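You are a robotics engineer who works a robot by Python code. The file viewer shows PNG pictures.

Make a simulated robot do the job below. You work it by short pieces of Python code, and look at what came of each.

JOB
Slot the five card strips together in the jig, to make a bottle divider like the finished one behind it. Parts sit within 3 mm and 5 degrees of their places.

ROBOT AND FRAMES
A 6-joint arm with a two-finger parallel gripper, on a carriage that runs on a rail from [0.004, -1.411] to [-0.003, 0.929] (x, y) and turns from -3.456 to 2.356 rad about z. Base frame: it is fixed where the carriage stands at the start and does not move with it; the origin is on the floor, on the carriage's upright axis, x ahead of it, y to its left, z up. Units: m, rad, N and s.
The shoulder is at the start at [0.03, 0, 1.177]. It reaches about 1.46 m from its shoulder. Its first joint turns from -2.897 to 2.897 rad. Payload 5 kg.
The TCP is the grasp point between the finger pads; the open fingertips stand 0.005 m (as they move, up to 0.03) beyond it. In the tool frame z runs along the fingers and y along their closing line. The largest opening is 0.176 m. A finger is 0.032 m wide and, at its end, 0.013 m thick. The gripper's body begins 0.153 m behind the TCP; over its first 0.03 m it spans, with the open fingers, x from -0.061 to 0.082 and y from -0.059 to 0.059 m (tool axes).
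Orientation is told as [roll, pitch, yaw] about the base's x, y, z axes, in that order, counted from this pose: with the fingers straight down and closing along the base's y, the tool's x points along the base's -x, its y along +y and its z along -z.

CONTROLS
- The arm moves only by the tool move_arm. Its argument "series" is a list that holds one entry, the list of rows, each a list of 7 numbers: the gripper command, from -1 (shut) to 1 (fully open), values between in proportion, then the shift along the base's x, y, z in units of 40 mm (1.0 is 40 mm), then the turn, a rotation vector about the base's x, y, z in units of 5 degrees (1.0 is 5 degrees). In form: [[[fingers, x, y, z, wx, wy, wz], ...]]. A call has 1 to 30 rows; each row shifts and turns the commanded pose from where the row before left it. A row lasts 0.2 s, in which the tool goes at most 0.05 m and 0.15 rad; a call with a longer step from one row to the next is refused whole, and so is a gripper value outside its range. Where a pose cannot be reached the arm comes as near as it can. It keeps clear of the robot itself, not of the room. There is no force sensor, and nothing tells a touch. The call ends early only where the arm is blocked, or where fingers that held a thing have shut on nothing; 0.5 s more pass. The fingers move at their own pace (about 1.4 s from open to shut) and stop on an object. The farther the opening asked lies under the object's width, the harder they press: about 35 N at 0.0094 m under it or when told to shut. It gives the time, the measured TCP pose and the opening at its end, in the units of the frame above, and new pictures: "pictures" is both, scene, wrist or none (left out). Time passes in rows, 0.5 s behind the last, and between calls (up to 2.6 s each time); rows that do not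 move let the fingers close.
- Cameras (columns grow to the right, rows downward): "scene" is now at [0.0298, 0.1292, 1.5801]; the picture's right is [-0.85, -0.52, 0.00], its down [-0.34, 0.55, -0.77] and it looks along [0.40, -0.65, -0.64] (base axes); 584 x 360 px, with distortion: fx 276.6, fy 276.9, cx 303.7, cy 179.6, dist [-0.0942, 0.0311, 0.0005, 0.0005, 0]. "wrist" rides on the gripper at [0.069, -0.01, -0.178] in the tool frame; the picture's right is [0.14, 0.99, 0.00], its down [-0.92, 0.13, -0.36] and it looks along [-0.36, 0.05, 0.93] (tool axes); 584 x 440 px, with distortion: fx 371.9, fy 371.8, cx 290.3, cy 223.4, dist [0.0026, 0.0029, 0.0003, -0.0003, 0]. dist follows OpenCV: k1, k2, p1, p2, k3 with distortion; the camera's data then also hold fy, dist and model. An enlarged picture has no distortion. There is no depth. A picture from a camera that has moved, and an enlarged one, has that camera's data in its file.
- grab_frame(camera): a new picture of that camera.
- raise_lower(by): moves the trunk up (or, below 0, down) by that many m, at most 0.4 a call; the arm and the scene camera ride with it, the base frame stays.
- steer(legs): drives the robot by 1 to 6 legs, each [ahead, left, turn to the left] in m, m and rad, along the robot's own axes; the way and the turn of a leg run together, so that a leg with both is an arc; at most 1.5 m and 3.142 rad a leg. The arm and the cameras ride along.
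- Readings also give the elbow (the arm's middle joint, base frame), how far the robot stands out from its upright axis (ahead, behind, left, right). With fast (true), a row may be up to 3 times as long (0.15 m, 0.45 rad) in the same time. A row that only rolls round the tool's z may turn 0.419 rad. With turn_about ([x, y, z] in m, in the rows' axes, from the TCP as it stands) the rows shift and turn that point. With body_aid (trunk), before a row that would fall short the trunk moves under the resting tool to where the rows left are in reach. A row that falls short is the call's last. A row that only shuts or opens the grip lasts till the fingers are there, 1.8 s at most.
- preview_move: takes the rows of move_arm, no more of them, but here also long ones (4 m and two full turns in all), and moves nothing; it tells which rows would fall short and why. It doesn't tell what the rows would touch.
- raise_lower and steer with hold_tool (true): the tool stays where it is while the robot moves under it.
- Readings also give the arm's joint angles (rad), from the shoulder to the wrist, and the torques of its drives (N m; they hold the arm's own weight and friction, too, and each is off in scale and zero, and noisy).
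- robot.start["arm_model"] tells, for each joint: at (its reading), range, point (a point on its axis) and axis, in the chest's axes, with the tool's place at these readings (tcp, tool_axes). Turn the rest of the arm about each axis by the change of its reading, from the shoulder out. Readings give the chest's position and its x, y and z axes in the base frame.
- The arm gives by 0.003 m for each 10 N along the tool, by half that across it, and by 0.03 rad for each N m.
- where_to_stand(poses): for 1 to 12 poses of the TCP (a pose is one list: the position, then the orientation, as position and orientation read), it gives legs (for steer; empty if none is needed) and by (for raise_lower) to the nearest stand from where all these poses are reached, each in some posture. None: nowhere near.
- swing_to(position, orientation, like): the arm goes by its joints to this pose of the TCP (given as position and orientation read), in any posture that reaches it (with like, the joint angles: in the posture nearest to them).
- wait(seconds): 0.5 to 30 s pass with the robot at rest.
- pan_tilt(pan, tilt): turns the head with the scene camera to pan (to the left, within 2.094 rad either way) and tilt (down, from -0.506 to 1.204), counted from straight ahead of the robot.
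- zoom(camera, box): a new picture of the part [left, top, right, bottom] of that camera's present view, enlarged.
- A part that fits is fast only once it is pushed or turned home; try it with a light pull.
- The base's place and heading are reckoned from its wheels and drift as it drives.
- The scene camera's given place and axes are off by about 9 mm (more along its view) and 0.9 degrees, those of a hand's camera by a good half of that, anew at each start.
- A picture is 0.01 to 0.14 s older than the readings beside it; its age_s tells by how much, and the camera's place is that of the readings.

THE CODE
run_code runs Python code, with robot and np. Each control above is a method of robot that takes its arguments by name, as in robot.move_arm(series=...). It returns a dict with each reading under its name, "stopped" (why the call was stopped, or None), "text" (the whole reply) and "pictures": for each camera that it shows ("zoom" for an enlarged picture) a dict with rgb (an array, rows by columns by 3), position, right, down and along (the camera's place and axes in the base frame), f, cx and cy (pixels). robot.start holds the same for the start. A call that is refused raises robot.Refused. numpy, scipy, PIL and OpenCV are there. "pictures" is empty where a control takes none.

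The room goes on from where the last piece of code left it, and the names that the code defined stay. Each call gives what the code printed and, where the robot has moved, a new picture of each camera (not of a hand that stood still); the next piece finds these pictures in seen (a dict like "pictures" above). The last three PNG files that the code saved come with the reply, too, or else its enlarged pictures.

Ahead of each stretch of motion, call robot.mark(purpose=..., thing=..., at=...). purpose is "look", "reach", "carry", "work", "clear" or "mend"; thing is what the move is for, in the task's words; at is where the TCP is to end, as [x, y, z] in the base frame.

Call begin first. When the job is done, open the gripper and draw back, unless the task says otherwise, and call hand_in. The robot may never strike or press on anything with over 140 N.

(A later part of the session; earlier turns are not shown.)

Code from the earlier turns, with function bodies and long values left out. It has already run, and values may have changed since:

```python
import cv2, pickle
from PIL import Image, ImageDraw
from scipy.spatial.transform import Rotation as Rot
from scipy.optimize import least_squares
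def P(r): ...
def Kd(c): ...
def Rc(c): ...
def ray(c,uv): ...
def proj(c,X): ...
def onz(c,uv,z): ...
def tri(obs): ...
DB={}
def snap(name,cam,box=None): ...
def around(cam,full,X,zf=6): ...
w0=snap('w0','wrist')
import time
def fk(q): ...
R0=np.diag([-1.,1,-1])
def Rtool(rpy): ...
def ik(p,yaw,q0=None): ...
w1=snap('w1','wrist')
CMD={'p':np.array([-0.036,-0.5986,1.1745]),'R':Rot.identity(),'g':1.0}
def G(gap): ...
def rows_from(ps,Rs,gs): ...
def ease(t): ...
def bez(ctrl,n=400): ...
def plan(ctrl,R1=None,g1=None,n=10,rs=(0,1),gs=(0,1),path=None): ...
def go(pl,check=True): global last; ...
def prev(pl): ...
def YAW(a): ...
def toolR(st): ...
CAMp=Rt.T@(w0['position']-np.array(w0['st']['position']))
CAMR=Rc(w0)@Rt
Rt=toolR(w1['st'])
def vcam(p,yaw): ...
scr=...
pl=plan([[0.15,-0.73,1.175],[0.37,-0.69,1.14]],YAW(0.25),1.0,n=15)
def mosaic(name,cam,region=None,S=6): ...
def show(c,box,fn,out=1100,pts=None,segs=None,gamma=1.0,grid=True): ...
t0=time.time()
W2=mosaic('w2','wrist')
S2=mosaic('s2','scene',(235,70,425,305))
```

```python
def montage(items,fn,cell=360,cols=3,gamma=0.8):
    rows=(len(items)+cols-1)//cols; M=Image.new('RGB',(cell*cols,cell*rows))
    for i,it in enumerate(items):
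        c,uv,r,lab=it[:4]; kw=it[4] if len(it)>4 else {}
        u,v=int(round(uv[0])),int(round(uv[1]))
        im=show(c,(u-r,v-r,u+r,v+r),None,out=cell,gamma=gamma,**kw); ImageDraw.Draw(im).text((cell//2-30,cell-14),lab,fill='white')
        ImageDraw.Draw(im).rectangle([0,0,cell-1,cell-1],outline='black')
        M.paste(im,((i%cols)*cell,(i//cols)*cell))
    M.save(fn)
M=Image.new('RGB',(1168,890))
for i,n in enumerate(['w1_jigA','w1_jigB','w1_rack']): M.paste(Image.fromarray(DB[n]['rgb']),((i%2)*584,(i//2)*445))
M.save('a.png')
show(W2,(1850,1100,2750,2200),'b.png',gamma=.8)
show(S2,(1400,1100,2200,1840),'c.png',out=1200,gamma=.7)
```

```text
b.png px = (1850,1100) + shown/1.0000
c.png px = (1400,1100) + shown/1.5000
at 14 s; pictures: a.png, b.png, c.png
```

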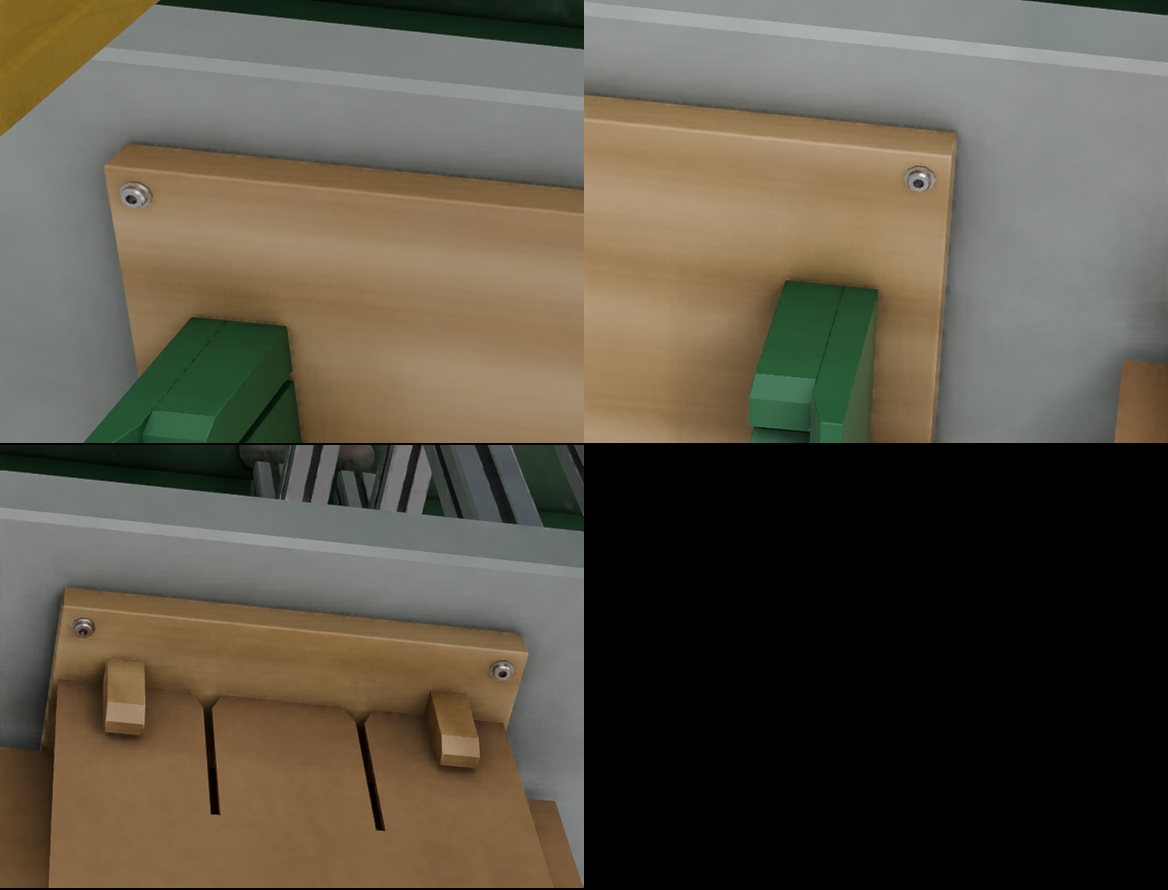

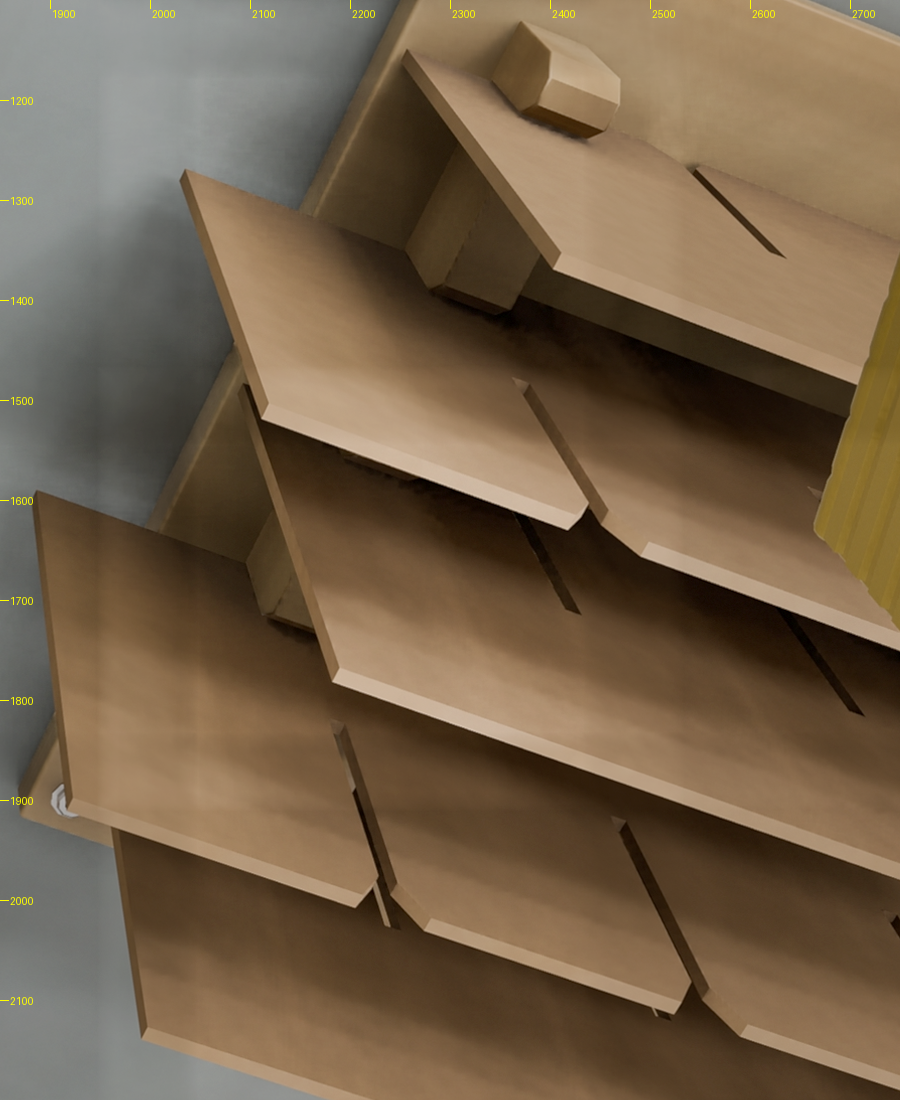

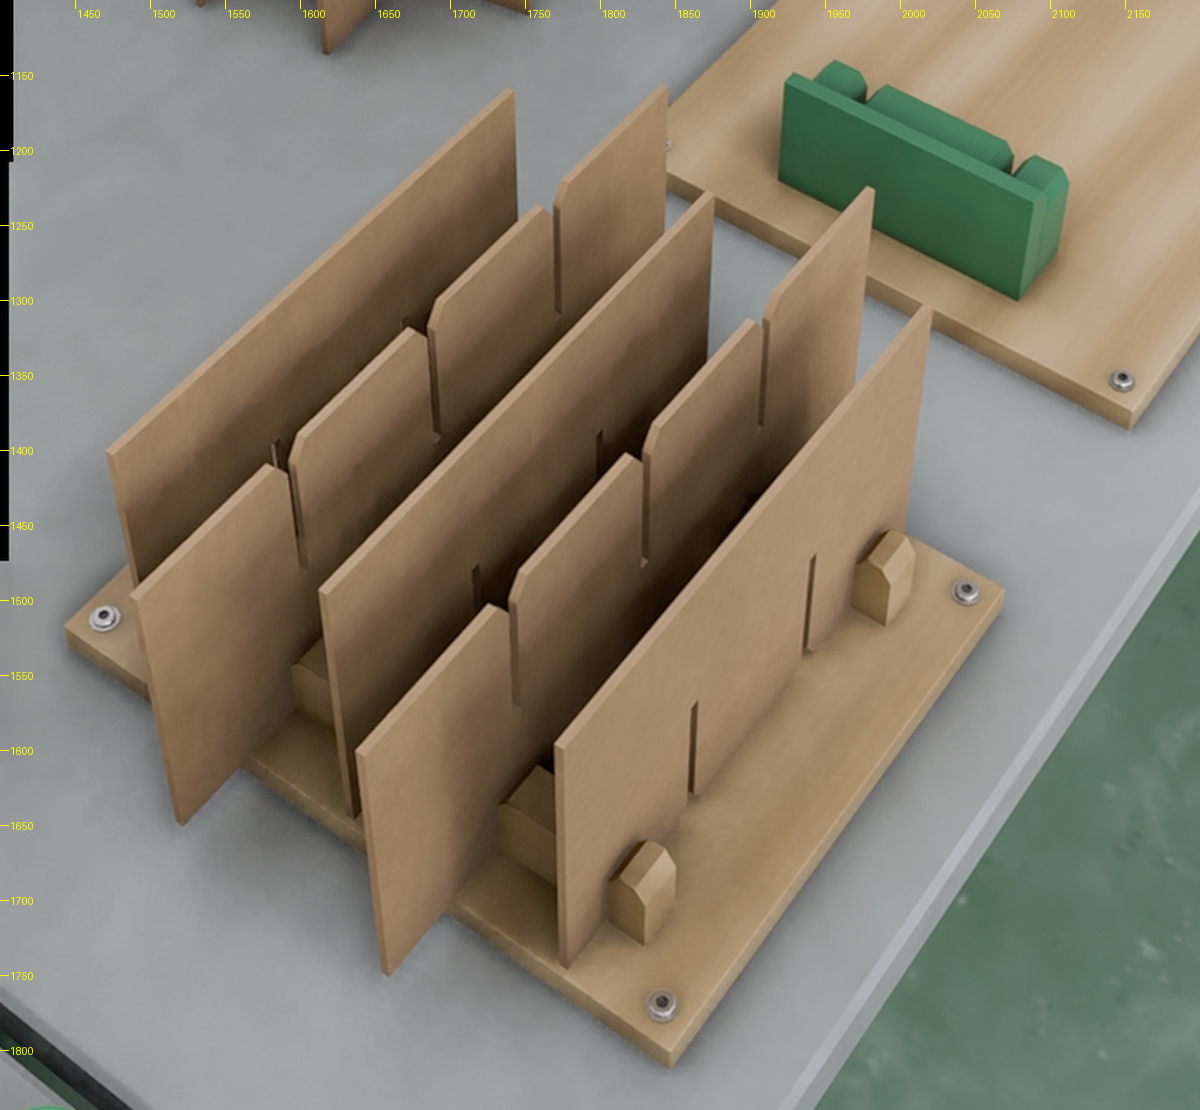

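```python
PAR={};SIG={};PRI={}
def addp(**k):
    for n,v in k.items():
        if n not in PAR: PAR[n]=v[0]
        PRI[n]=v[0];SIG[n]=v[1]
addp(jx=(.455,.05),jy=(-.815,.05),jz=(.85,.05),ja=(0,.1),sx=(.1,.05),sy=(.15,.05),hs=(.004,.002),yi=(.115,.02),yw=(.13,.02),yo=(.14,.02),yt=(.134,.02),xo=(.05,.02),xg=(.032,.01),gw=(.002,.002),hb=(.035,.02),cx=(.005,.005),cz=(.007,.005),hw=(.045,.02),
 rx=(.47,.05),ry=(-.458,.05),rdz=(0,.003),ra=(0,.1),kx=(.115,.05),ky=(.09,.05),t=(.0015,.001),LL=(.128,.02),LS=(.096,.02),H=(.12,.03),d=(.064,.01),sw=(.002,.002),mw=(.007,.004),md=(.008,.005),sd=(.06,.02))
for c,a,b in(('w',.005,.009),('s',.009,.016)):
    for i in range(3): addp(**{c+'t%d'%i:(0,a),c+'r%d'%i:(0,b)})
    addp(**{c+'f':(0,.004)})
def addstrip(n,x,y,a,dz=0,sz=1e-5,sp=1e-5): addp(**{n+'_x':(x,.03),n+'_y':(y,.03),n+'_a':(a,.05),n+'_l':(0,.03),n+'_z':(dz,sz),n+'_p':(0,sp)})
for n,x in zip(['s1','L1','s2','L2','s3'],[.385,.427,.469,.511,.553]): addstrip(n,x,-.458,0)
OBS=[];VIEW={}
def addview(img,v):
    VIEW[img]=v
    for i in range(3): addp(**{v+'_t%d'%i:(0,.0004),v+'_r%d'%i:(0,.001)})
def obs(img,lst,o=(0,0),k=1,sig=1.2):
    for e,u,v in lst: OBS.append((img,e,compile(e,'e','eval'),np.array([o[0]+(u+.5)/k-.5,o[1]+(v+.5)/k-.5]),sig))
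def rz(a): c,s=np.cos(a),np.sin(a);return np.array([[c,-s,0],[s,c,0],[0,0,1]])
def rv(v): return cv2.Rodrigues(np.array(v,float))[0]
def stripT(p,n): return rz(p[n+'_a'])@rv([p[n+'_p'],p[n+'_l'],0]),np.array([p[n+'_x'],p[n+'_y'],p['jz']+p[n+'_z']+(p['rdz'] if len(n)==2 else 0)])
def env(p):
    e=dict(p);Rj=rz(p['ja']);tj=np.array([p['jx'],p['jy'],p['jz']]);Rk=rz(p['ra']);tk=np.array([p['rx'],p['ry'],p['jz']+p['rdz']]);ch={}
    e['J']=lambda *x:Rj@np.array(x)+tj; e['K']=lambda *x:Rk@np.array(x)+tk
    def S(n,*x):
        if n not in ch: ch[n]=stripT(p,n)
        return ch[n][0]@np.array(x)+ch[n][1]
    e['S']=S; return e
def cam(img,p=None):
    p=p or PAR;c=dict(DB[img]);k=c['cam'][0];U,_,V=np.linalg.svd(Rc(c));R=U@V;o=np.array(c['position'],float)
    v=VIEW.get(img)
    if v: o=o+[p[v+'_t%d'%i] for i in range(3)];R=R@rv([p[v+'_r%d'%i] for i in range(3)]).T
    o=o+R.T@np.array([p[k+'t%d'%i] for i in range(3)]);R=rv([p[k+'r%d'%i] for i in range(3)]).T@R
    c.update(position=o,right=R[0],down=R[1],along=R[2],f=c['f']*(1+p[k+'f']))
    if 'fy' in c: c['fy']*=1+p[k+'f']
    return c
def pin(c,X):
    Y=(np.atleast_2d(X)-c['position'])@Rc(c).T;return Y[:,:2]/Y[:,2:]*c['f']+[c['cx'],c['cy']]
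def resid(p):
    e=env(p);cs={};r=[]
    for img,s,code,uv,sg in OBS:
        if img not in cs: cs[img]=cam(img,p)
        r.append((pin(cs[img],eval(code,e))[0]-uv)/sg)
    return np.array(r)
def solve(verbose=True,only=None):
    global SD
    names=list(PAR);x0=np.array([PAR[n] for n in names]);sg=np.array([SIG[n] for n in names]);pr=np.array([PRI[n] for n in names])
    def f(x):
        r=resid(dict(zip(names,x))).ravel();r=np.sign(r)*np.sqrt(2*4*(np.sqrt(1+r*r/4)-1));return np.r_[r,(x-pr)/sg]
    s=least_squares(f,x0,x_scale=np.minimum(sg,.002),method='lm');PAR.update(zip(names,s.x))
    SD=dict(zip(names,np.sqrt(np.diag(np.linalg.inv(s.jac.T@s.jac)))))
    r=resid(PAR)
    for img in dict.fromkeys(o[0] for o in OBS):
        m=[i for i,o in enumerate(OBS) if o[0]==img];print(img,len(m),'rms',np.sqrt((r[m]**2).mean()).round(2),[(OBS[i][1],r[i].round(1).tolist()) for i in m if np.abs(r[i]).max()>2.5])
    if verbose: print(', '.join('%s %.2f±%.2f'%(n,PAR[n]*1e3,SD[n]*1e3) for n in names if SIG[n]>2e-5 and (only is None or only(n))))
addview('W2','v2');addview('S2','c1');VIEW['s1_jig']='c1'
for n in('w1_jigA','w1_jigB','w1_rack'): addview(n,'v1')
obs('W2',[('J(-sx,-sy,hs)',270.5,145),('J(-xo,-yo,hw)',115.5,433.5),('J(-xo,-yt,hw)',155,447.5),('J(xo,-yo,hw)',48.5,995),('J(xo,-yt,hw)',85,1008),('J(-xo,-yo,0)',304,430),('J(-xo,-yw,0)',360,452),('J(-xo,-yi,0)',461,491),('J(-xo,-yi,hb-cz)',348,498),('J(-xo,-yw,hb-cz)',239,457),('J(-xo+cx,-yi,hb)',326.5,520.5),('J(-xo+cx,-yw,hb)',218,479),('J(-xg-gw-cx,-yi,hb)',317,584),('J(-xg-gw-cx,-yw,hb)',210,543),('J(-xg-gw,-yi,hb-cz)',332,601),('J(-xg-gw,-yi,0)',444,585),('J(-xg+gw,-yi,0)',440,605),('J(-xg+gw,-yi,hb-cz)',329,623),('J(-xg+gw+cx,-yi,hb)',308,646),('J(-xg+gw+cx,-yw,hb)',201,605),('J(xg-gw-cx,-yi,hb)',266,910),('J(xg-gw-cx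,-yw,hb)',164.5,875),('J(xg-gw,-yi,hb-cz)',281,922.5),('J(xg-gw,-yi,0)',392,882),('J(xg+gw,-yi,0)',389,901),('J(xg+gw,-yi,hb-cz)',278,942),('J(xg+gw+cx,-yi,hb)',257.5,967),('J(xg+gw+cx,-yw,hb)',157,930),('J(xo-cx,-yi,hb)',249,1022),('J(xo-cx,-yw,hb)',149.5,987),('J(xo,-yi,hb-cz)',264,1031),('J(xo,-yi,0)',374,983)],(0,60),1100/1140)
obs('W2',[('J(-sx,sy,hs)',592.5,132.5),('J(sx,sy,hs)',252,985),('J(-xo,yi,0)',308,283),('J(-xo,yw,0)',398,317),('J(-xo,yo,0)',449.5,337),('J(-xo,yo,hw)',442.5,405),('J(-xo,yt,hw)',409,392),('J(xo,yo,hw)',251.5,893),('J(xo,yt,hw)',220.5,882.5),('J(xo-cx,yi,hb)',116.5,807),('J(xo-cx,yw,hb)',205,839),('J(xg-gw-cx,yi,hb)',152.5,706),('J(xg-gw-cx,yw,hb)',243,739),('J(-xg-gw-cx,yi,hb)',261.5,408),('J(-xg-gw-cx,yw,hb)',355,444)],(1250,700))
obs('W2',[('K(-kx,-ky,hs)',381,94),('K(-kx,ky,hs)',889.5,297.5),("S('L2',t,LL,H)",927.5,978),("S('L2',-t,LL,H)",932.5,970.5),("S('s3',t,LS,H)",747.5,1049.5),("S('s3',-t,LS,H)",751.5,1042.5),("S('L2',t,d+mw,H)",751,920),("S('L2',t,d-mw,H)",708,905)],(1800,900),.6875,1.7)
obs('W2',[("S('s1',-t,-LS,0)",407.5,49.5),("S('s1',t,-LS,H)",553,268),("S('s1',-t,-LS,H)",560.5,254.5),("S('L1',-t,-LL,0)",185,169),("S('L1',t,-LL,0)",180,180.5),("S('L1',t,-LL,H)",262,418),("S('L1',-t,-LL,H)",268,404.5),("S('L1',t,-d-mw,H)",567.5,529.5),("S('L1',t,-d+mw,H)",640.5,555),("S('L1',-t,-d+mw,H)",648,542),("S('L1',-t,-d+sw,H-md)",608,511),("S('L1',-t,-d+sw,H-sd)",529,383),("S('L1',-t,-d-sw,H-sd)",513,378),("S('s2',t,-LS,H)",332.5,681),("S('s2',-t,-LS,H)",339,667.5),("S('L2',-t,-LL,0)",36.5,490.5),("S('L2',t,-LL,0)",32,501),("S('L2',t,-LL,H)",67,811),("S('L2',-t,-LL,H)",72.5,798.5),("S('L2',t,-d-mw,H)",355.5,907.5),("S('L2',t,-d+mw,H)",424.5,930.5),("S('L2',-t,-d+mw,H)",430.5,918.5),("S('L2',t,-mw,H)",674.5,1014),("S('L2',t,mw,H)",740,1036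),("S('L2',-t,mw,H)",746.5,1024.5),("S('L2',-t,sw,H-md)",709,989),("S('L2',-t,sw,H-sd)",626,821),("S('L2',-t,-sw,H-sd)",611,817),("S('s3',t,-LS,H)",141.5,1038.5),("S('s3',-t,-LS,H)",147,1027),("S('s2',-t,-d/2+sw,sd)",581,614.5),("S('s2',-t,d/2+sw,sd)",864.5,716),("S('s1',-t,-d/2+sw,sd)",787,258.5)],(1850,1100))
obs('w1_jigA',[('J(-sx,-sy,hs)',131.5,199),('J(-xo,-yo,0)',192,317.5),('J(-xo,-yi,0)',287.5,327)])
obs('w1_jigB',[('J(-sx,sy,hs)',918,183.5),('J(-xo,yi,0)',786,281),('J(-xo,yw,0)',844,286.5),('J(-xo,yo,0)',878.5,290),('J(-xo,yo,hw)',843,424.5),('J(-xo,yt,hw)',821.5,422.5),('J(-xo,yi,hb-cz)',756.5,374),('J(-xo+cx,yi,hb)',750.5,399)],(-584,0))
obs('w1_rack',[('K(-kx,-ky,hs)',83,631.5),('K(-kx,ky,hs)',502.5,673.5),("S('s1',-t,-LS,0)",57.5,681),("S('s1',-t,LS,0)",503,724),("S('s1',-t,-d/2-sw,sd)",211,813.5),("S('s1',-t,-d/2+sw,sd)",220,814.5),("S('s1',-t,d/2-sw,sd)",376,829.5),("S('s1',-t,d/2+sw,sd)",385,830.5),("S('L1',-t,LL,0)",555.5,801.5)],(0,-445))
obs('S2',[('K(-kx,ky,hs)',662,1002.5),('K(-kx,-ky,hs)',966.5,590.5),('K(kx,ky,hs)',103.5,615.5),('J(-sx,sy,hs)',1122.5,378.5),('J(xo,yo,hw)',785.5,79),('J(xo,yo,0)',778,180),('J(-xo,yo,0)',1018,301),('J(-xo,yo,hw)',1035,201),("S('s3',t,LS,H)",106.5,451.5),("S('s3',t,-LS,H)",507,88),("S('L2',t,LL,H)",129.5,595.5),("S('L2',t,-LL,H)",661,85),("S('L2',-t,LL,0)",183,826),("S('s2',t,LS,H)",319,591),("S('s2',t,-LS,H)",707.5,191),("S('L1',t,LL,H)",355.5,750.5),("S('L1',t,-LL,H)",867.5,185.5),("S('L1',-t,LL,0)",388.5,976),("S('s1',t,LS,H)",554.5,743.5),("S('s1',-t,-LS,H)",932.5,309),("S('s1',-t,LS,0)",566,968),("S('L1',t,d+mw,H)",488.5,603.5),("S('L1',t,mw,H)",625.5,452.5),("S('L1',t,-d+mw,H)",748,318),("S('L2',t,d+mw,H)",267,463),("S('L2',t,mw,H)",408.5,326.5),("S('L2',t,-d+mw,H)",536.5,204.5)],(1400,1100),1.5,1.0)
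obs('s1_jig',[('J(-sx,sy,hs)',321.5,326),('J(-sx,-sy,hs)',476.5,116),('J(sx,-sy,hs)',276.5,36)])
solve()
```

```text
W2 88 rms 0.53 []
w1_jigA 3 rms 0.46 []
w1_jigB 8 rms 0.51 []
w1_rack 9 rms 0.46 []
S2 27 rms 0.44 []
s1_jig 3 rms 0.44 []
jx 466.49±4.54, jy -826.04±4.76, jz 860.69±4.71, ja 2.54±3.33, sx 104.79±0.38, sy 154.79±0.53, hs 2.28±0.24, yi 111.57±0.39, yw 131.10±0.46, yo 143.03±0.49, yt 136.37±0.48, xo 54.70±0.20, xg 32.95±0.13, gw 2.15±0.07, hb 44.49±0.22, cx 3.75±0.09, cz 5.68±0.17, hw 54.35±0.27, rx 475.48±3.74, ry -466.53±3.86, rdz -0.48±0.43, ra 3.60±3.75, kx 114.80±0.51, ky 89.86±0.35, t 1.41±0.04, LL 130.26±0.45, LS 97.30±0.34, H 119.58±0.51, d 65.81±0.24, sw 1.77±0.10, mw 6.93±0.08, md 7.64±0.28, sd 60.47±0.30, wt0 2.80±4.39, wr0 -2.19±1.20, wt1 0.35±4.31, wr1 -9.41±1.43, wt2 -0.38±4.36, wr2 7.36±3.04, wf 0.47±2.35, st0 -0.16±3.54, sr0 10.33±1.86, st1 -4.19±4.10, sr1 -1.64±3.26, st2 7.51±4.38, sr2 -13.93±2.65, sf 1.43±3.35, s1_x 391.76±3.72, s1_y -466.81±3.84, s1_a 2.91±3.76, s1_l -1.96±2.63, L1_x 433.49±3.72, L1_y -466.72±3.84, L1_a 3.12±3.56, L1_l -0.53±2.21, s2_x 475.40±3.75, s2_y -466.56±3.85, s2_a 4.11±4.17, s2_l -1.45±5.84, L2_x 517.43±3.73, L2_y -466.32±3.86, L2_a 3.72±3.48, L2_l 0.02±2.54, s3_x 559.41±5.06, s3_y -466.24±3.88, s3_a 3.82±3.73, s3_l -1.11±28.91, v2_t0 0.01±0.40, v2_r0 -0.92±0.82, v2_t1 0.06±0.40, v2_r1 -0.08±0.87, v2_t2 -0.12±0.37, v2_r2 0.88±0.86, c1_t0 0.01±0.40, c1_r0 -0.05±1.00, c1_t1 -0.01±0.40, c1_r1 0.01±1.00, c1_t2 -0.00±0.40, c1_r2 0.04±1.00, v1_t0 -0.03±0.40, v1_r0 0.84±0.82, v1_t1 -0.04±0.40, v1_r1 -0.18±0.87, v1_t2 0.13±0.37, v1_r2 -1.01±0.86
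at 14 s; pictures: none, as the robot has not moved
```

```python
robot.mark(purpose='reach',thing='first long card strip',at=[0.517,-0.466,0.98])
pl=plan([[0.49,-0.65,1.13],[0.517,-0.466,1.13],[0.517,-0.466,1.045]],YAW(np.pi/2+0.003),G(0.03),n=15,gs=(0,0.8))
r=prev(pl)
if r['text'].startswith('every'):
    go(pl)
    W3=mosaic('w3','wrist',(90,0,500,440)); S3=mosaic('s3','scene',(235,120,350,305))
    show(W3,(540,0,3000,2640),'a.png',out=1320,gamma=.8); show(S3,(1410,720,2100,1830),'b.png',gamma=.8)
```

```text
max step 0.03163933651134364 0.1321835147051499
every row is in reach
stopped None | t 17.4 pos [0.5179, -0.4664, 1.0455] cmd [ 0.517 -0.466  1.045] | ori [0.002, 0.002, 1.573] cmd [0.     0.     1.5738] | gap 0.0305
   q [-0.098, 0.386, 0.0, 2.229, -0.005, 0.529, -2.066] tau [0.01, -41.72, -1.24, -12.52, -0.28, 0.1, -0.1] chest [0.0015, -0.1792, 1.1776]
a.png px = (540,0) + shown/0.5000
b.png px = (1410,720) + shown/0.9910
at 17 s; pictures: scene, wrist, a.png, b.png
```

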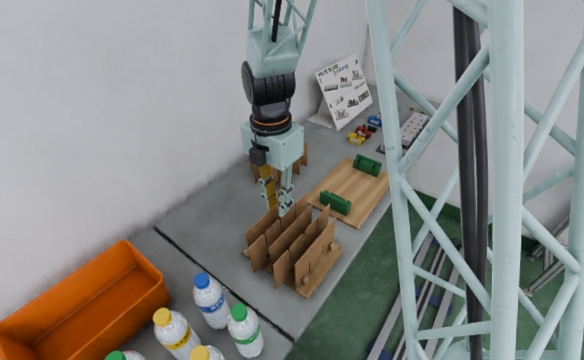

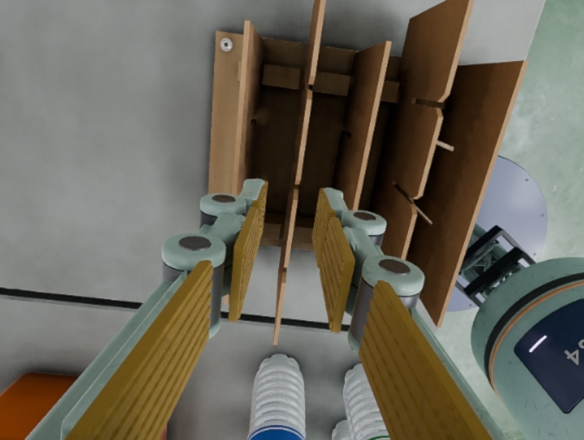

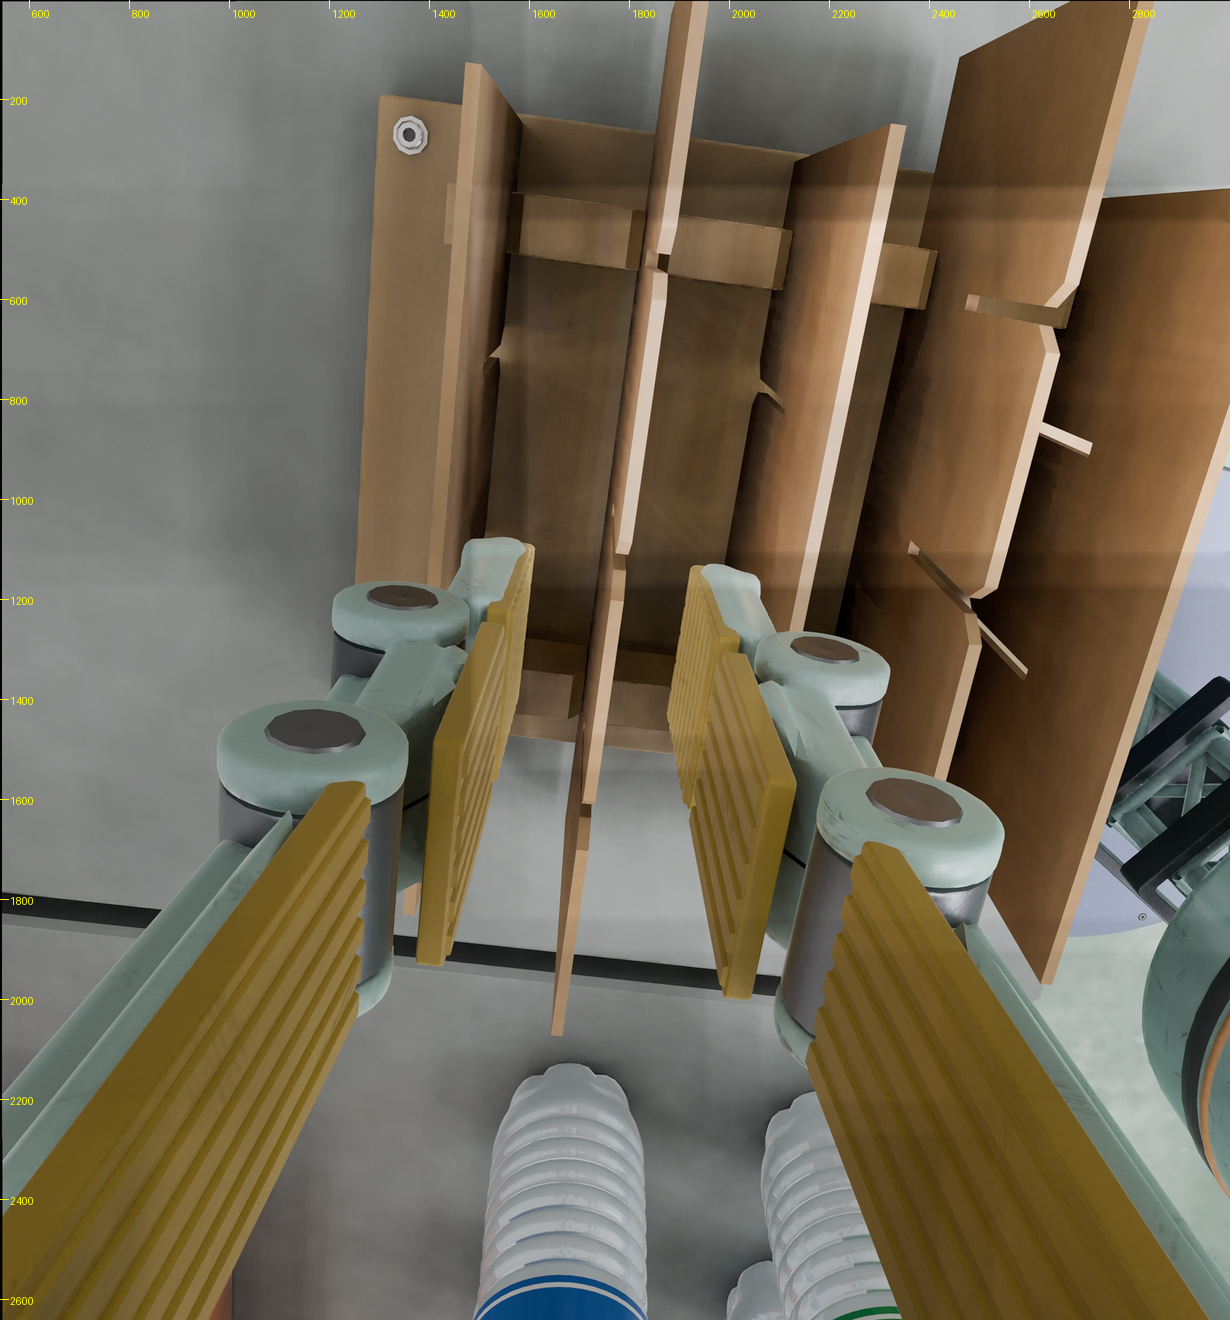

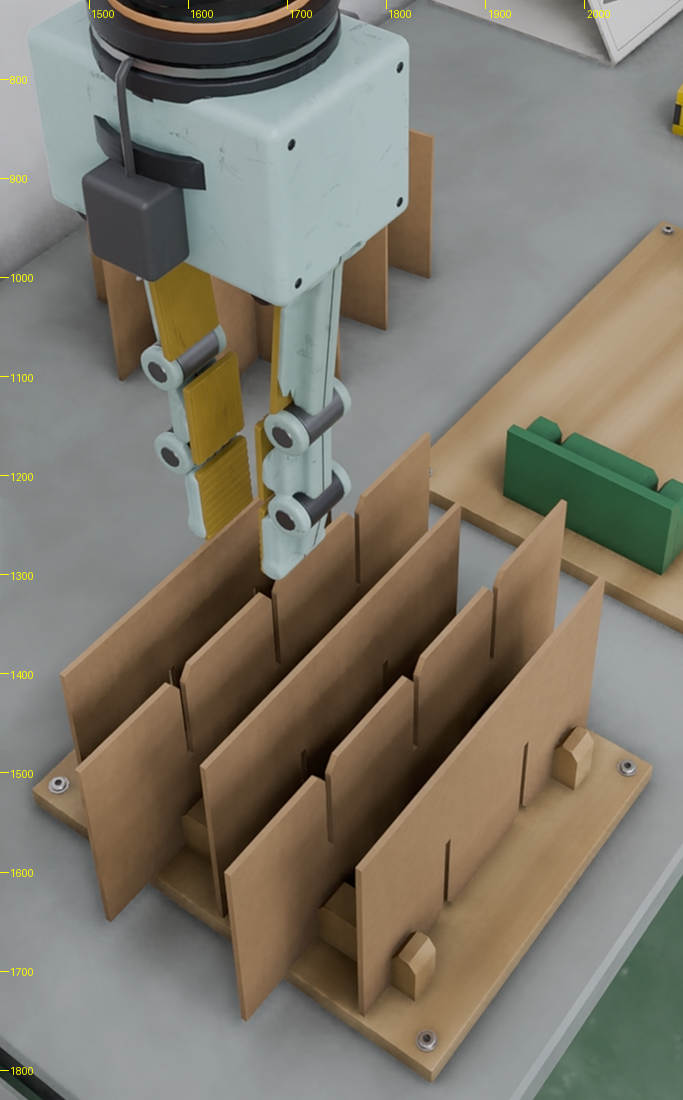

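```python
def he(n):
    c=DB[n];Rt=toolR(c['st']);return Rt.T@(c['position']-np.array(c['st']['position'])),Rot.from_matrix(Rc(c)@Rt)
def upd_he(ns):
    global CAMp,CAMR
    hs_=[he(n) for n in ns];CAMp=np.mean([h[0] for h in hs_],0);m=Rot.concatenate([h[1] for h in hs_]).mean();CAMR=m.as_matrix()
    for n,h in zip(ns,hs_): print(n,(h[0]-CAMp)*1e3,(h[1].inv()*m).as_rotvec()*1e3)
    print(CAMp)
upd_he(['w0','w1','w2','w3'])
VIMG={'v1':'w1','v2':'w2','v3':'w3'}
def toolT(v,p=None):
    p=p or PAR;c=DB[VIMG[v]];U,_,V=np.linalg.svd(Rc(c));R=U@V@rv([p[v+'_r%d'%i] for i in range(3)]).T
    o=c['position']+[p[v+'_t%d'%i] for i in range(3)];Rt=R.T@CAMR;return Rt,o-Rt@CAMp
_env=env
def env(p):
    e=_env(p);ch={}
    def T(v,*x):
        if v not in ch: ch[v]=toolT(v,p)
        return ch[v][0]@np.array(x)+ch[v][1]
    e['T']=T;return e
addview('W3','v3');addview('S3','c3')
addp(fkx=(.019,.005),f1y=(.03,.02),f1z=(-.01,.03),f2y=(.035,.02),f2z=(-.06,.03),fpx=(.016,.0007),fpy=(.0152,.0005),fpz=(.029,.002))
obs('W3',[("T('v3',fkx,-f1y,f1z)",402.5,597),("T('v3',fkx,f1y,f1z)",825,649.5),("T('v3',fkx,-f2y,f2z)",315,731.5),("T('v3',fkx,f2y,f2z)",914,801),("T('v3',fpx,-fpy,fpz)",535,545),("T('v3',fpx,fpy,fpz)",690,566),("T('v3',-fpx,fpy,fpz)",667,718),
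 ('K(kx,-ky,hs)',409,134),("S('s3',t,-LS,H)",465.5,62),("S('s3',-t,-LS,H)",481,64.5),("S('s3',-t,-LS,0)",523,123),("S('s3',t,LS,H)",403,914),("S('s3',-t,LS,H)",414.5,915),("S('s2',t,-LS,H)",891,123),("S('s2',-t,-LS,H)",906.5,125.5),("S('s2',t,-LS,0)",794.5,162),("S('L1',t,-LL,0)",959,57),("S('L2',t,LL,H)",551,1035),("S('L2',-t,LL,H)",562,1036),("S('L2',t,-d-mw,H)",657.5,252.5),("S('L2',-t,-d-mw,H)",672,254.5),("S('L2',t,-mw,H)",615.5,540.5),("S('L2',-t,-mw,H)",629.5,542.5),("S('L2',-t,d-mw,H)",595,803.5),("S('L1',-t,-d+mw,H)",1060,353),("S('L1',-t,-d-mw,H)",1079,284.5),("S('L1',-t,-mw,H)",998,589.5),("S('s1',t,LS,H)",1041,983),("S('s1',-t,LS,H)",1052,984.5)],(540,0),.5,2.0)
obs('S3',[("T('v3',-fkx,-f1y,f1z)",171,456),("T('v3',-fkx,f1y,f1z)",286,518),("T('v3',-fkx,-f2y,f2z)",158,371),("T('v3',-fkx,f2y,f2z)",282,436),("T('v3',-fpx,-fpy,fpz)",206.5,539),('K(-kx,ky,hs)',427,1039),('K(-kx,-ky,hs)',628,766.5),('K(kx,ky,hs)',58.5,783),('J(sx,-sy,hs)',668,228.5)],(1410,720),1100/1110,1.0)
solve()
for v in VIMG:
    R,o=toolT(v);print(v,o,Rot.from_matrix(R@R0).as_euler('xyz'),DB[VIMG[v]]['st']['position'],DB[VIMG[v]]['st']['orientation'])
```

```text
w0 [0.6499 0.9842 0.315 ] [ 0.3785  0.5954 -0.357 ]
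w1 [0.0897 0.3468 0.0516] [-0.2313 -0.8587 -0.0128]
w2 [-0.3804 -1.3284 -0.1232] [-0.1262  0.2876  0.943 ]
w3 [-0.3592 -0.0026 -0.2435] [-0.0211 -0.0243 -0.5732]
[ 0.0685 -0.0087 -0.1775]
W2 88 rms 0.58 []
w1_jigA 3 rms 0.42 []
w1_jigB 8 rms 0.5 []
w1_rack 9 rms 0.47 []
S2 27 rms 0.52 []
s1_jig 3 rms 0.34 []
W3 29 rms 4.29 [("S('L2',t,-d-mw,H)", [1.9, -22.7]), ("S('L2',-t,-d-mw,H)", [1.6, -22.8])]
S3 9 rms 0.89 [("T('v3',-fpx,-fpy,fpz)", [3.1, -0.5])]
jx 463.37±0.55, jy -829.51±0.54, jz 860.03±1.97, ja 2.61±1.31, sx 105.12±0.22, sy 155.19±0.28, hs 2.31±0.23, yi 111.89±0.20, yw 131.46±0.24, yo 143.41±0.26, yt 136.74±0.26, xo 54.86±0.11, xg 33.04±0.08, gw 2.15±0.07, hb 44.57±0.18, cx 3.76±0.08, cz 5.69±0.17, hw 54.46±0.21, rx 472.37±0.46, ry -469.20±0.41, rdz -0.50±0.41, ra 2.78±1.67, kx 115.16±0.24, ky 90.10±0.20, t 1.46±0.03, LL 130.57±0.20, LS 97.56±0.16, H 119.91±0.32, d 65.89±0.13, sw 1.76±0.10, mw 6.84±0.06, md 7.67±0.27, sd 60.68±0.22, wt0 1.01±0.16, wr0 -2.01±0.84, wt1 -3.79±0.69, wr1 -9.97±0.86, wt2 -1.91±1.81, wr2 8.10±1.15, wf -0.63±1.69, st0 3.44±1.36, sr0 10.87±1.45, st1 -4.00±1.74, sr1 -0.83±1.78, st2 6.54±2.91, sr2 -13.65±1.46, sf 0.86±3.10, s1_x 388.46±0.45, s1_y -469.38±0.36, s1_a 3.08±1.71, s1_l -2.83±2.21, L1_x 430.32±0.44, L1_y -469.30±0.37, L1_a 3.32±1.72, L1_l -1.93±1.65, s2_x 472.26±0.49, s2_y -469.08±0.39, s2_a 3.50±2.24, s2_l -1.66±2.59, L2_x 514.41±0.50, L2_y -468.72±0.41, L2_a 4.47±1.47, L2_l 0.61±2.18, s3_x 556.31±0.58, s3_y -468.83±0.44, s3_a 3.37±1.62, s3_l -0.48±2.83, v2_t0 -0.09±0.32, v2_r0 -0.66±0.69, v2_t1 0.30±0.33, v2_r1 -0.38±0.74, v2_t2 0.04±0.29, v2_r2 1.84±0.69, c1_t0 -0.04±0.38, c1_r0 0.00±0.78, c1_t1 -0.08±0.37, c1_r1 0.13±0.81, c1_t2 0.02±0.38, c1_r2 0.49±0.83, v1_t0 -0.06±0.38, v1_r0 0.67±0.75, v1_t1 -0.03±0.37, v1_r1 -0.14±0.82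, v1_t2 0.14±0.36, v1_r2 -0.65±0.74, v3_t0 0.14±0.36, v3_r0 -0.19±0.83, v3_t1 -0.24±0.35, v3_r1 -0.12±0.86, v3_t2 -0.18±0.33, v3_r2 -0.85±0.76, c3_t0 0.05±0.38, c3_r0 -0.06±0.78, c3_t1 0.06±0.37, c3_r1 -0.12±0.81, c3_t2 -0.02±0.39, c3_r2 -0.45±0.83, fkx 17.42±0.30, f1y 32.93±0.17, f1z -14.82±1.96, f2y 34.14±0.17, f2z -64.56±1.92, fpx 16.16±0.13, fpy 15.12±0.13, fpz 29.06±1.82
v1 [-0.0356 -0.5986  1.1747] [-0.0001  0.002  -0.0016] [-0.0356, -0.599, 1.1745] [-0.001, 0.003, -0.001]
v2 [ 0.3705 -0.6893  1.1405] [-0.0006  0.0051  0.2469] [0.3699, -0.6884, 1.1403] [0.0, 0.005, 0.246]
v3 [ 0.5181 -0.4663  1.0455] [0.0019 0.0022 1.5727] [0.5179, -0.4664, 1.0455] [0.002, 0.002, 1.573]
at 17 s; pictures: none, as the robot has not moved
```

```python
OBS[:]=[o for o in OBS if not (o[0]=='W3' and "'L2'" in o[1] and '-d-mw' in o[1])]
solve(only=lambda n:n[:2] in('L2','jx','jy','jz','ja'))
def now(name=None):
    c=DB[name] if name else P(robot.grab_frame(camera='wrist'))
    U,_,V=np.linalg.svd(Rc(c));Rt=(U@V).T@CAMR;return np.array(c['position'])-Rt@CAMp,Rot.from_matrix(Rt@R0)
def rep():
    p,R=now();print('   by camera pose',p,R.as_euler('xyz'),'minus cmd (mm, mrad)',(p-CMD['p'])*1e3,(R*CMD['R'].inv()).as_rotvec()*1e3)
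# the commanded pose began at the pose held after the drive
CMD['p']=CMD['p']+[0.0006,0,0.0005]; CMD['R']=CMD['R']*Rot.from_euler('xyz',[0,0.002,-0.001])
robot.mark(purpose='reach',thing='first long card strip',at=[0.5144,-0.4688,0.978])
ps,Rs,gg=plan([[0.5144,-0.4688,1.03],[0.5144,-0.4688,1.02],[0.5144,-0.4688,0.978]],YAW(np.pi/2+0.003),G(0.017),n=7,rs=(0,.5),gs=(0,.4))
go((ps,Rs,gg)); rep()
W4=mosaic('w4','wrist',(220,0,400,300)); show(W4,(1320,0,2400,1800),'a.png',out=1200,gamma=.8)
```

```text
W2 88 rms 0.55 []
w1_jigA 3 rms 0.42 []
w1_jigB 8 rms 0.51 []
w1_rack 9 rms 0.45 []
S2 27 rms 0.49 []
s1_jig 3 rms 0.32 []
W3 27 rms 0.62 []
S3 9 rms 0.87 [("T('v3',-fpx,-fpy,fpz)", [3.0, -0.6])]
jx 463.15±0.56, jy -829.43±0.54, jz 860.09±1.97, ja 2.29±1.31, L2_x 514.30±0.50, L2_y -468.91±0.41, L2_a 3.59±1.49, L2_l 0.21±2.18
stopped None | t 19.2 pos [0.5143, -0.4694, 0.9771] cmd [ 0.5144 -0.4688  0.978 ] | ori [0.002, 0.0, 1.573] cmd [0.     0.     1.5738] | gap 0.0172
   q [-0.091, 0.485, 0.0, 2.274, -0.005, 0.384, -2.075] tau [0.47, -44.94, -1.81, -10.04, -0.3, 0.05, -0.05] chest [0.0016, -0.1792, 1.1776]
   by camera pose [ 0.5138 -0.4696  0.9787] [0.0012 0.0013 1.571 ] minus cmd (mm, mrad) [-0.6268 -0.7901  0.6866] [-1.2603  1.2476 -2.8172]
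a.png px = (1320,0) + shown/0.6667
at 19 s; pictures: scene, wrist, a.png
```

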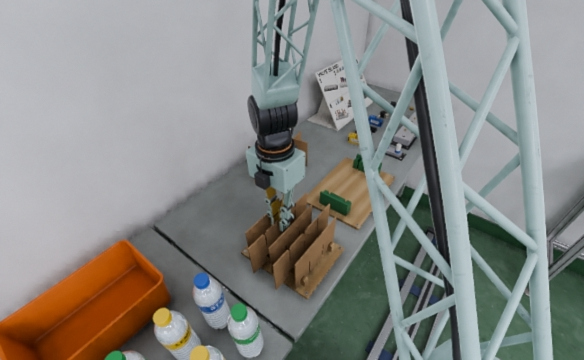

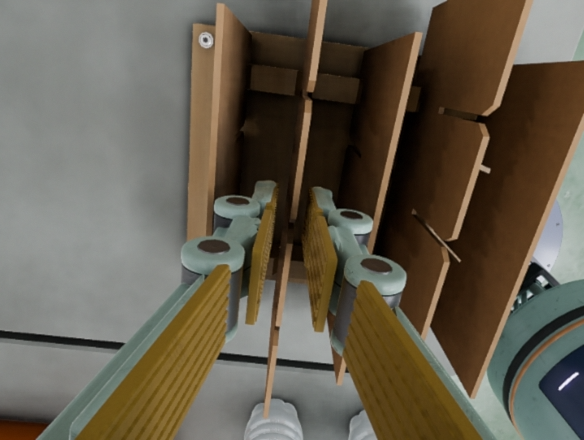

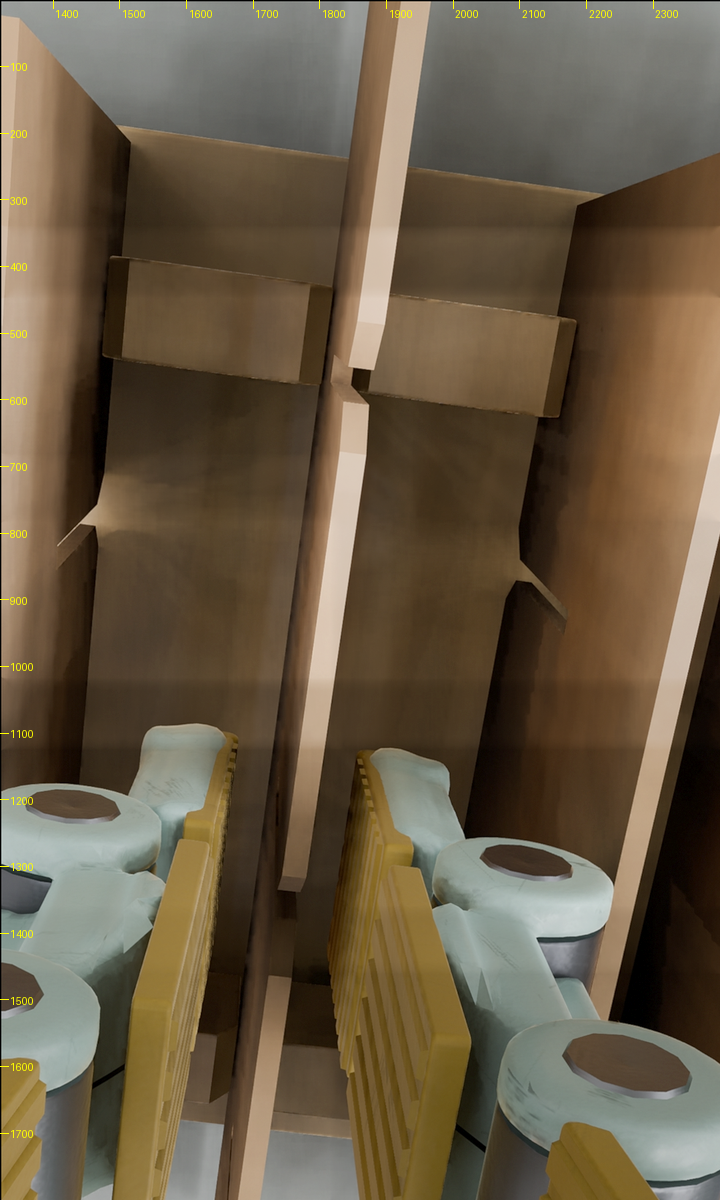

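```python
addview('W4','v4');VIMG['v4']='w4'
obs('W4',[("S('L2',t,-d-mw,H)",356.5,321),("S('L2',-t,-d-mw,H)",384,325),("S('L2',t,-d-sw,H-md)",349,366),("S('L2',-t,-d-sw,H-md)",375,370),("S('L2',t,-d+sw,H-md)",343,401),("S('L2',-t,-d+sw,H-md)",368,405),("S('L2',t,-d+mw,H)",340,450),("S('L2',-t,-d+mw,H)",367,454),("S('L2',t,-mw,H)",283,875),("S('L2',-t,-mw,H)",307,878),("S('L2',t,mw,H)",269,975),("S('L2',-t,mw,H)",291.5,978),("S('s3',-t,-LS,0)",131,141),("S('s2',t,-LS,0)",577,205)],(1320,0),2/3,1.7)
obs('W4',[('K(kx,-ky,hs)',206.3,39.3)],(0,0),1/6,4)
def grip(g): return go(([CMD['p']],[CMD['R']],[g]))
grip(-1.0); rep()
W5=mosaic('w5','wrist',(240,0,338,440)); 
montage([(W5,(1850,580),200,'slot -d'),(W5,(1750,1300),250,'mid'),(W5,(1660,2000),200,'slot +d'),(W5,(1600,2440),200,'end')],'a.png',cell=560,cols=2)
```

```text
stopped None | t 20.0 pos [0.5143, -0.4694, 0.977] cmd [ 0.5144 -0.4688  0.978 ] | ori [0.002, 0.002, 1.573] cmd [0.     0.     1.5738] | gap 0.0028
   q [-0.091, 0.485, 0.0, 2.274, -0.005, 0.384, -2.073] tau [0.01, -44.95, -1.22, -10.19, -0.39, 0.07, -0.16] chest [0.0016, -0.1793, 1.1776]
   by camera pose [ 0.5138 -0.4696  0.9787] [0.0011 0.0015 1.5708] minus cmd (mm, mrad) [-0.584  -0.8259  0.6707] [-1.4678  1.0577 -2.9502]
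at 20 s; pictures: scene, wrist, a.png
```

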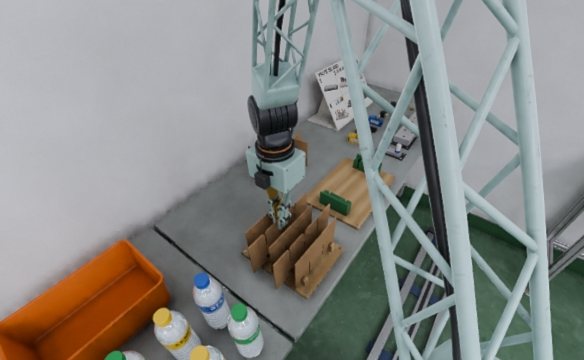

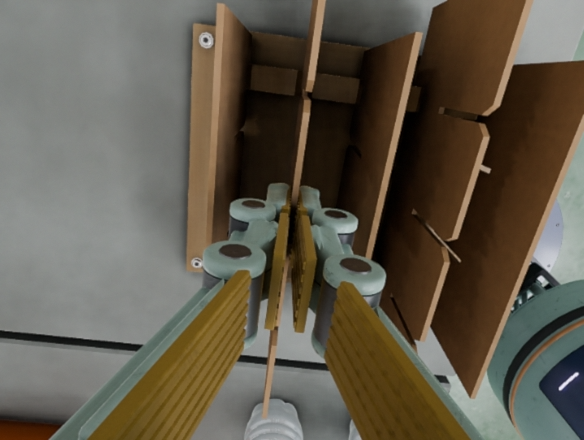

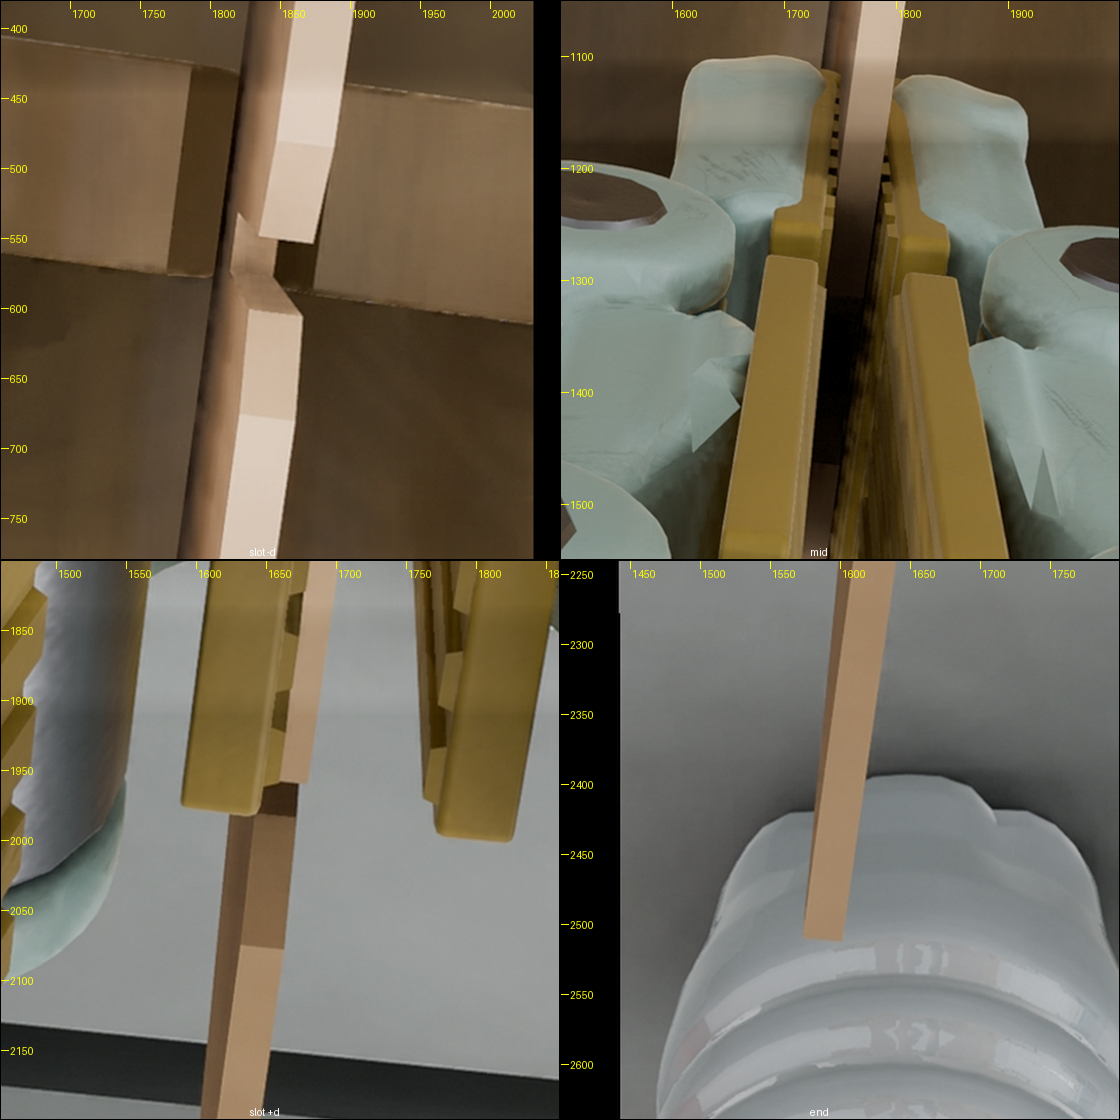

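```python
VIEW['W5']='v4'
obs('W5',[("S('L2',t,LL,H)",804-560,936.5-560),("S('L2',-t,LL,H)",842-560,940.5-560)],(1400,2240),1.4,2)
obs('W5',[("S('L2',t,d+mw,H)",241,944-560),("S('L2',-t,d+mw,H)",283.5,949-560),("S('L2',-t,d-mw,H)",307.5,783-560)],(1460,1800),1.4,2)
solve(only=lambda n:n[:2] in('L2','jx','jy','jz','ja','v4','wt','wr'))
def inhand(n,v):
    Rt,pt=toolT(v);Rs,ps=stripT(PAR,n);return Rt.T@Rs,Rt.T@(ps-pt)
def tool_for(HR,Hp,Rs,ps):
    Rt=Rs@HR.T;return ps-Rt@Hp,Rot.from_matrix(Rt@R0)
def rounded(pts,rad):
    pts=[np.array(p,float) for p in pts];out=[pts[0][None]]
    for i in range(1,len(pts)-1):
        a,b,c=pts[i-1:i+2];r=rad[i-1];r=r if np.ndim(r) else (r,r)
        u=(a-b)/np.linalg.norm(a-b);w=(c-b)/np.linalg.norm(c-b);out.append(bez([b+u*r[0],b,b+w*r[1]],60))
    out.append(pts[-1][None]);return np.vstack(out)
HR,Hp=inhand('L2','v4');print(HR,Hp)
E=env(PAR);pT,RT=tool_for(HR,Hp,rz(PAR['ja']),E['J'](PAR['xg'],0,0));print(pT,RT.as_euler('xyz'))
UP=np.array([0,0,1.])
path=rounded([CMD['p'],CMD['p']+.11*UP,pT+.11*UP,pT+.062*UP],[(.06,.08),(.08,.04)])
pl=plan(None,RT,-1,n=20,rs=(.2,.8),path=path)
r=prev(pl)
if r['text'].startswith('every'):
    robot.mark(purpose='carry',thing='first long card strip',at=pT.tolist())
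    go(pl);rep()
    W6=mosaic('w6','wrist',(120,0,520,440)); S6=mosaic('s6','scene',(295,120,395,232))
    show(W6,(720,0,3120,2640),'a.png',out=1320,gamma=.8); show(S6,(1770,720,2370,1392),'b.png',out=1344,gamma=.8)
```

```text
W2 88 rms 0.59 []
w1_jigA 3 rms 0.45 []
w1_jigB 8 rms 0.53 []
w1_rack 9 rms 0.43 []
S2 27 rms 0.49 []
s1_jig 3 rms 0.32 []
W3 27 rms 0.71 [("S('L2',t,-mw,H)", [2.9, 0.8])]
S3 9 rms 0.86 [("T('v3',-fpx,-fpy,fpz)", [2.9, -0.6])]
W4 15 rms 0.91 [("S('L2',-t,-mw,H)", [-2.6, -0.0])]
W5 5 rms 1.29 []
jx 462.38±0.51, jy -829.02±0.51, jz 860.71±1.95, ja 1.63±1.23, wt0 0.83±0.16, wr0 -1.98±0.71, wt1 -3.77±0.68, wr1 -8.96±0.84, wt2 -1.45±1.79, wr2 8.05±1.10, L2_x 513.84±0.41, L2_y -469.17±0.33, L2_a 1.12±1.33, L2_l -0.50±2.14, v4_t0 0.57±0.29, v4_r0 0.40±0.77, v4_t1 0.20±0.29, v4_r1 -0.20±0.88, v4_t2 -0.28±0.29, v4_r2 2.25±0.75
[[ 0.0013 -1.      0.0009]
 [-1.     -0.0013  0.0016]
 [-0.0016 -0.0009 -1.    ]] [-0.0003  0.0003  0.1182]
[ 0.4958 -0.8291  0.9789] [0.0016 0.0009 1.5737]
max step 0.03531600627418877 0.0002219070571267741
every row is in reach
stopped None | t 24.4 pos [0.4952, -0.8292, 1.0402] cmd [ 0.4958 -0.8291  1.0409] | ori [0.002, 0.002, 1.573] cmd [0.0016 0.0009 1.5737] | gap 0.0028
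   q [0.333, 0.637, 0.0, 1.714, -0.003, 0.791, -2.499] tau [-0.08, -60.68, -1.11, -16.84, -0.37, 0.06, -0.08] chest [0.0017, -0.1793, 1.1776]
   by camera pose [ 0.497  -0.8294  1.0403] [0.0017 0.0014 1.5724] minus cmd (mm, mrad) [ 1.2302 -0.2989 -0.617 ] [-0.5688  0.1498 -1.3719]
a.png px = (720,0) + shown/0.5000
b.png px = (1770,720) + shown/2.0000
at 24 s; pictures: scene, wrist, a.png, b.png
```

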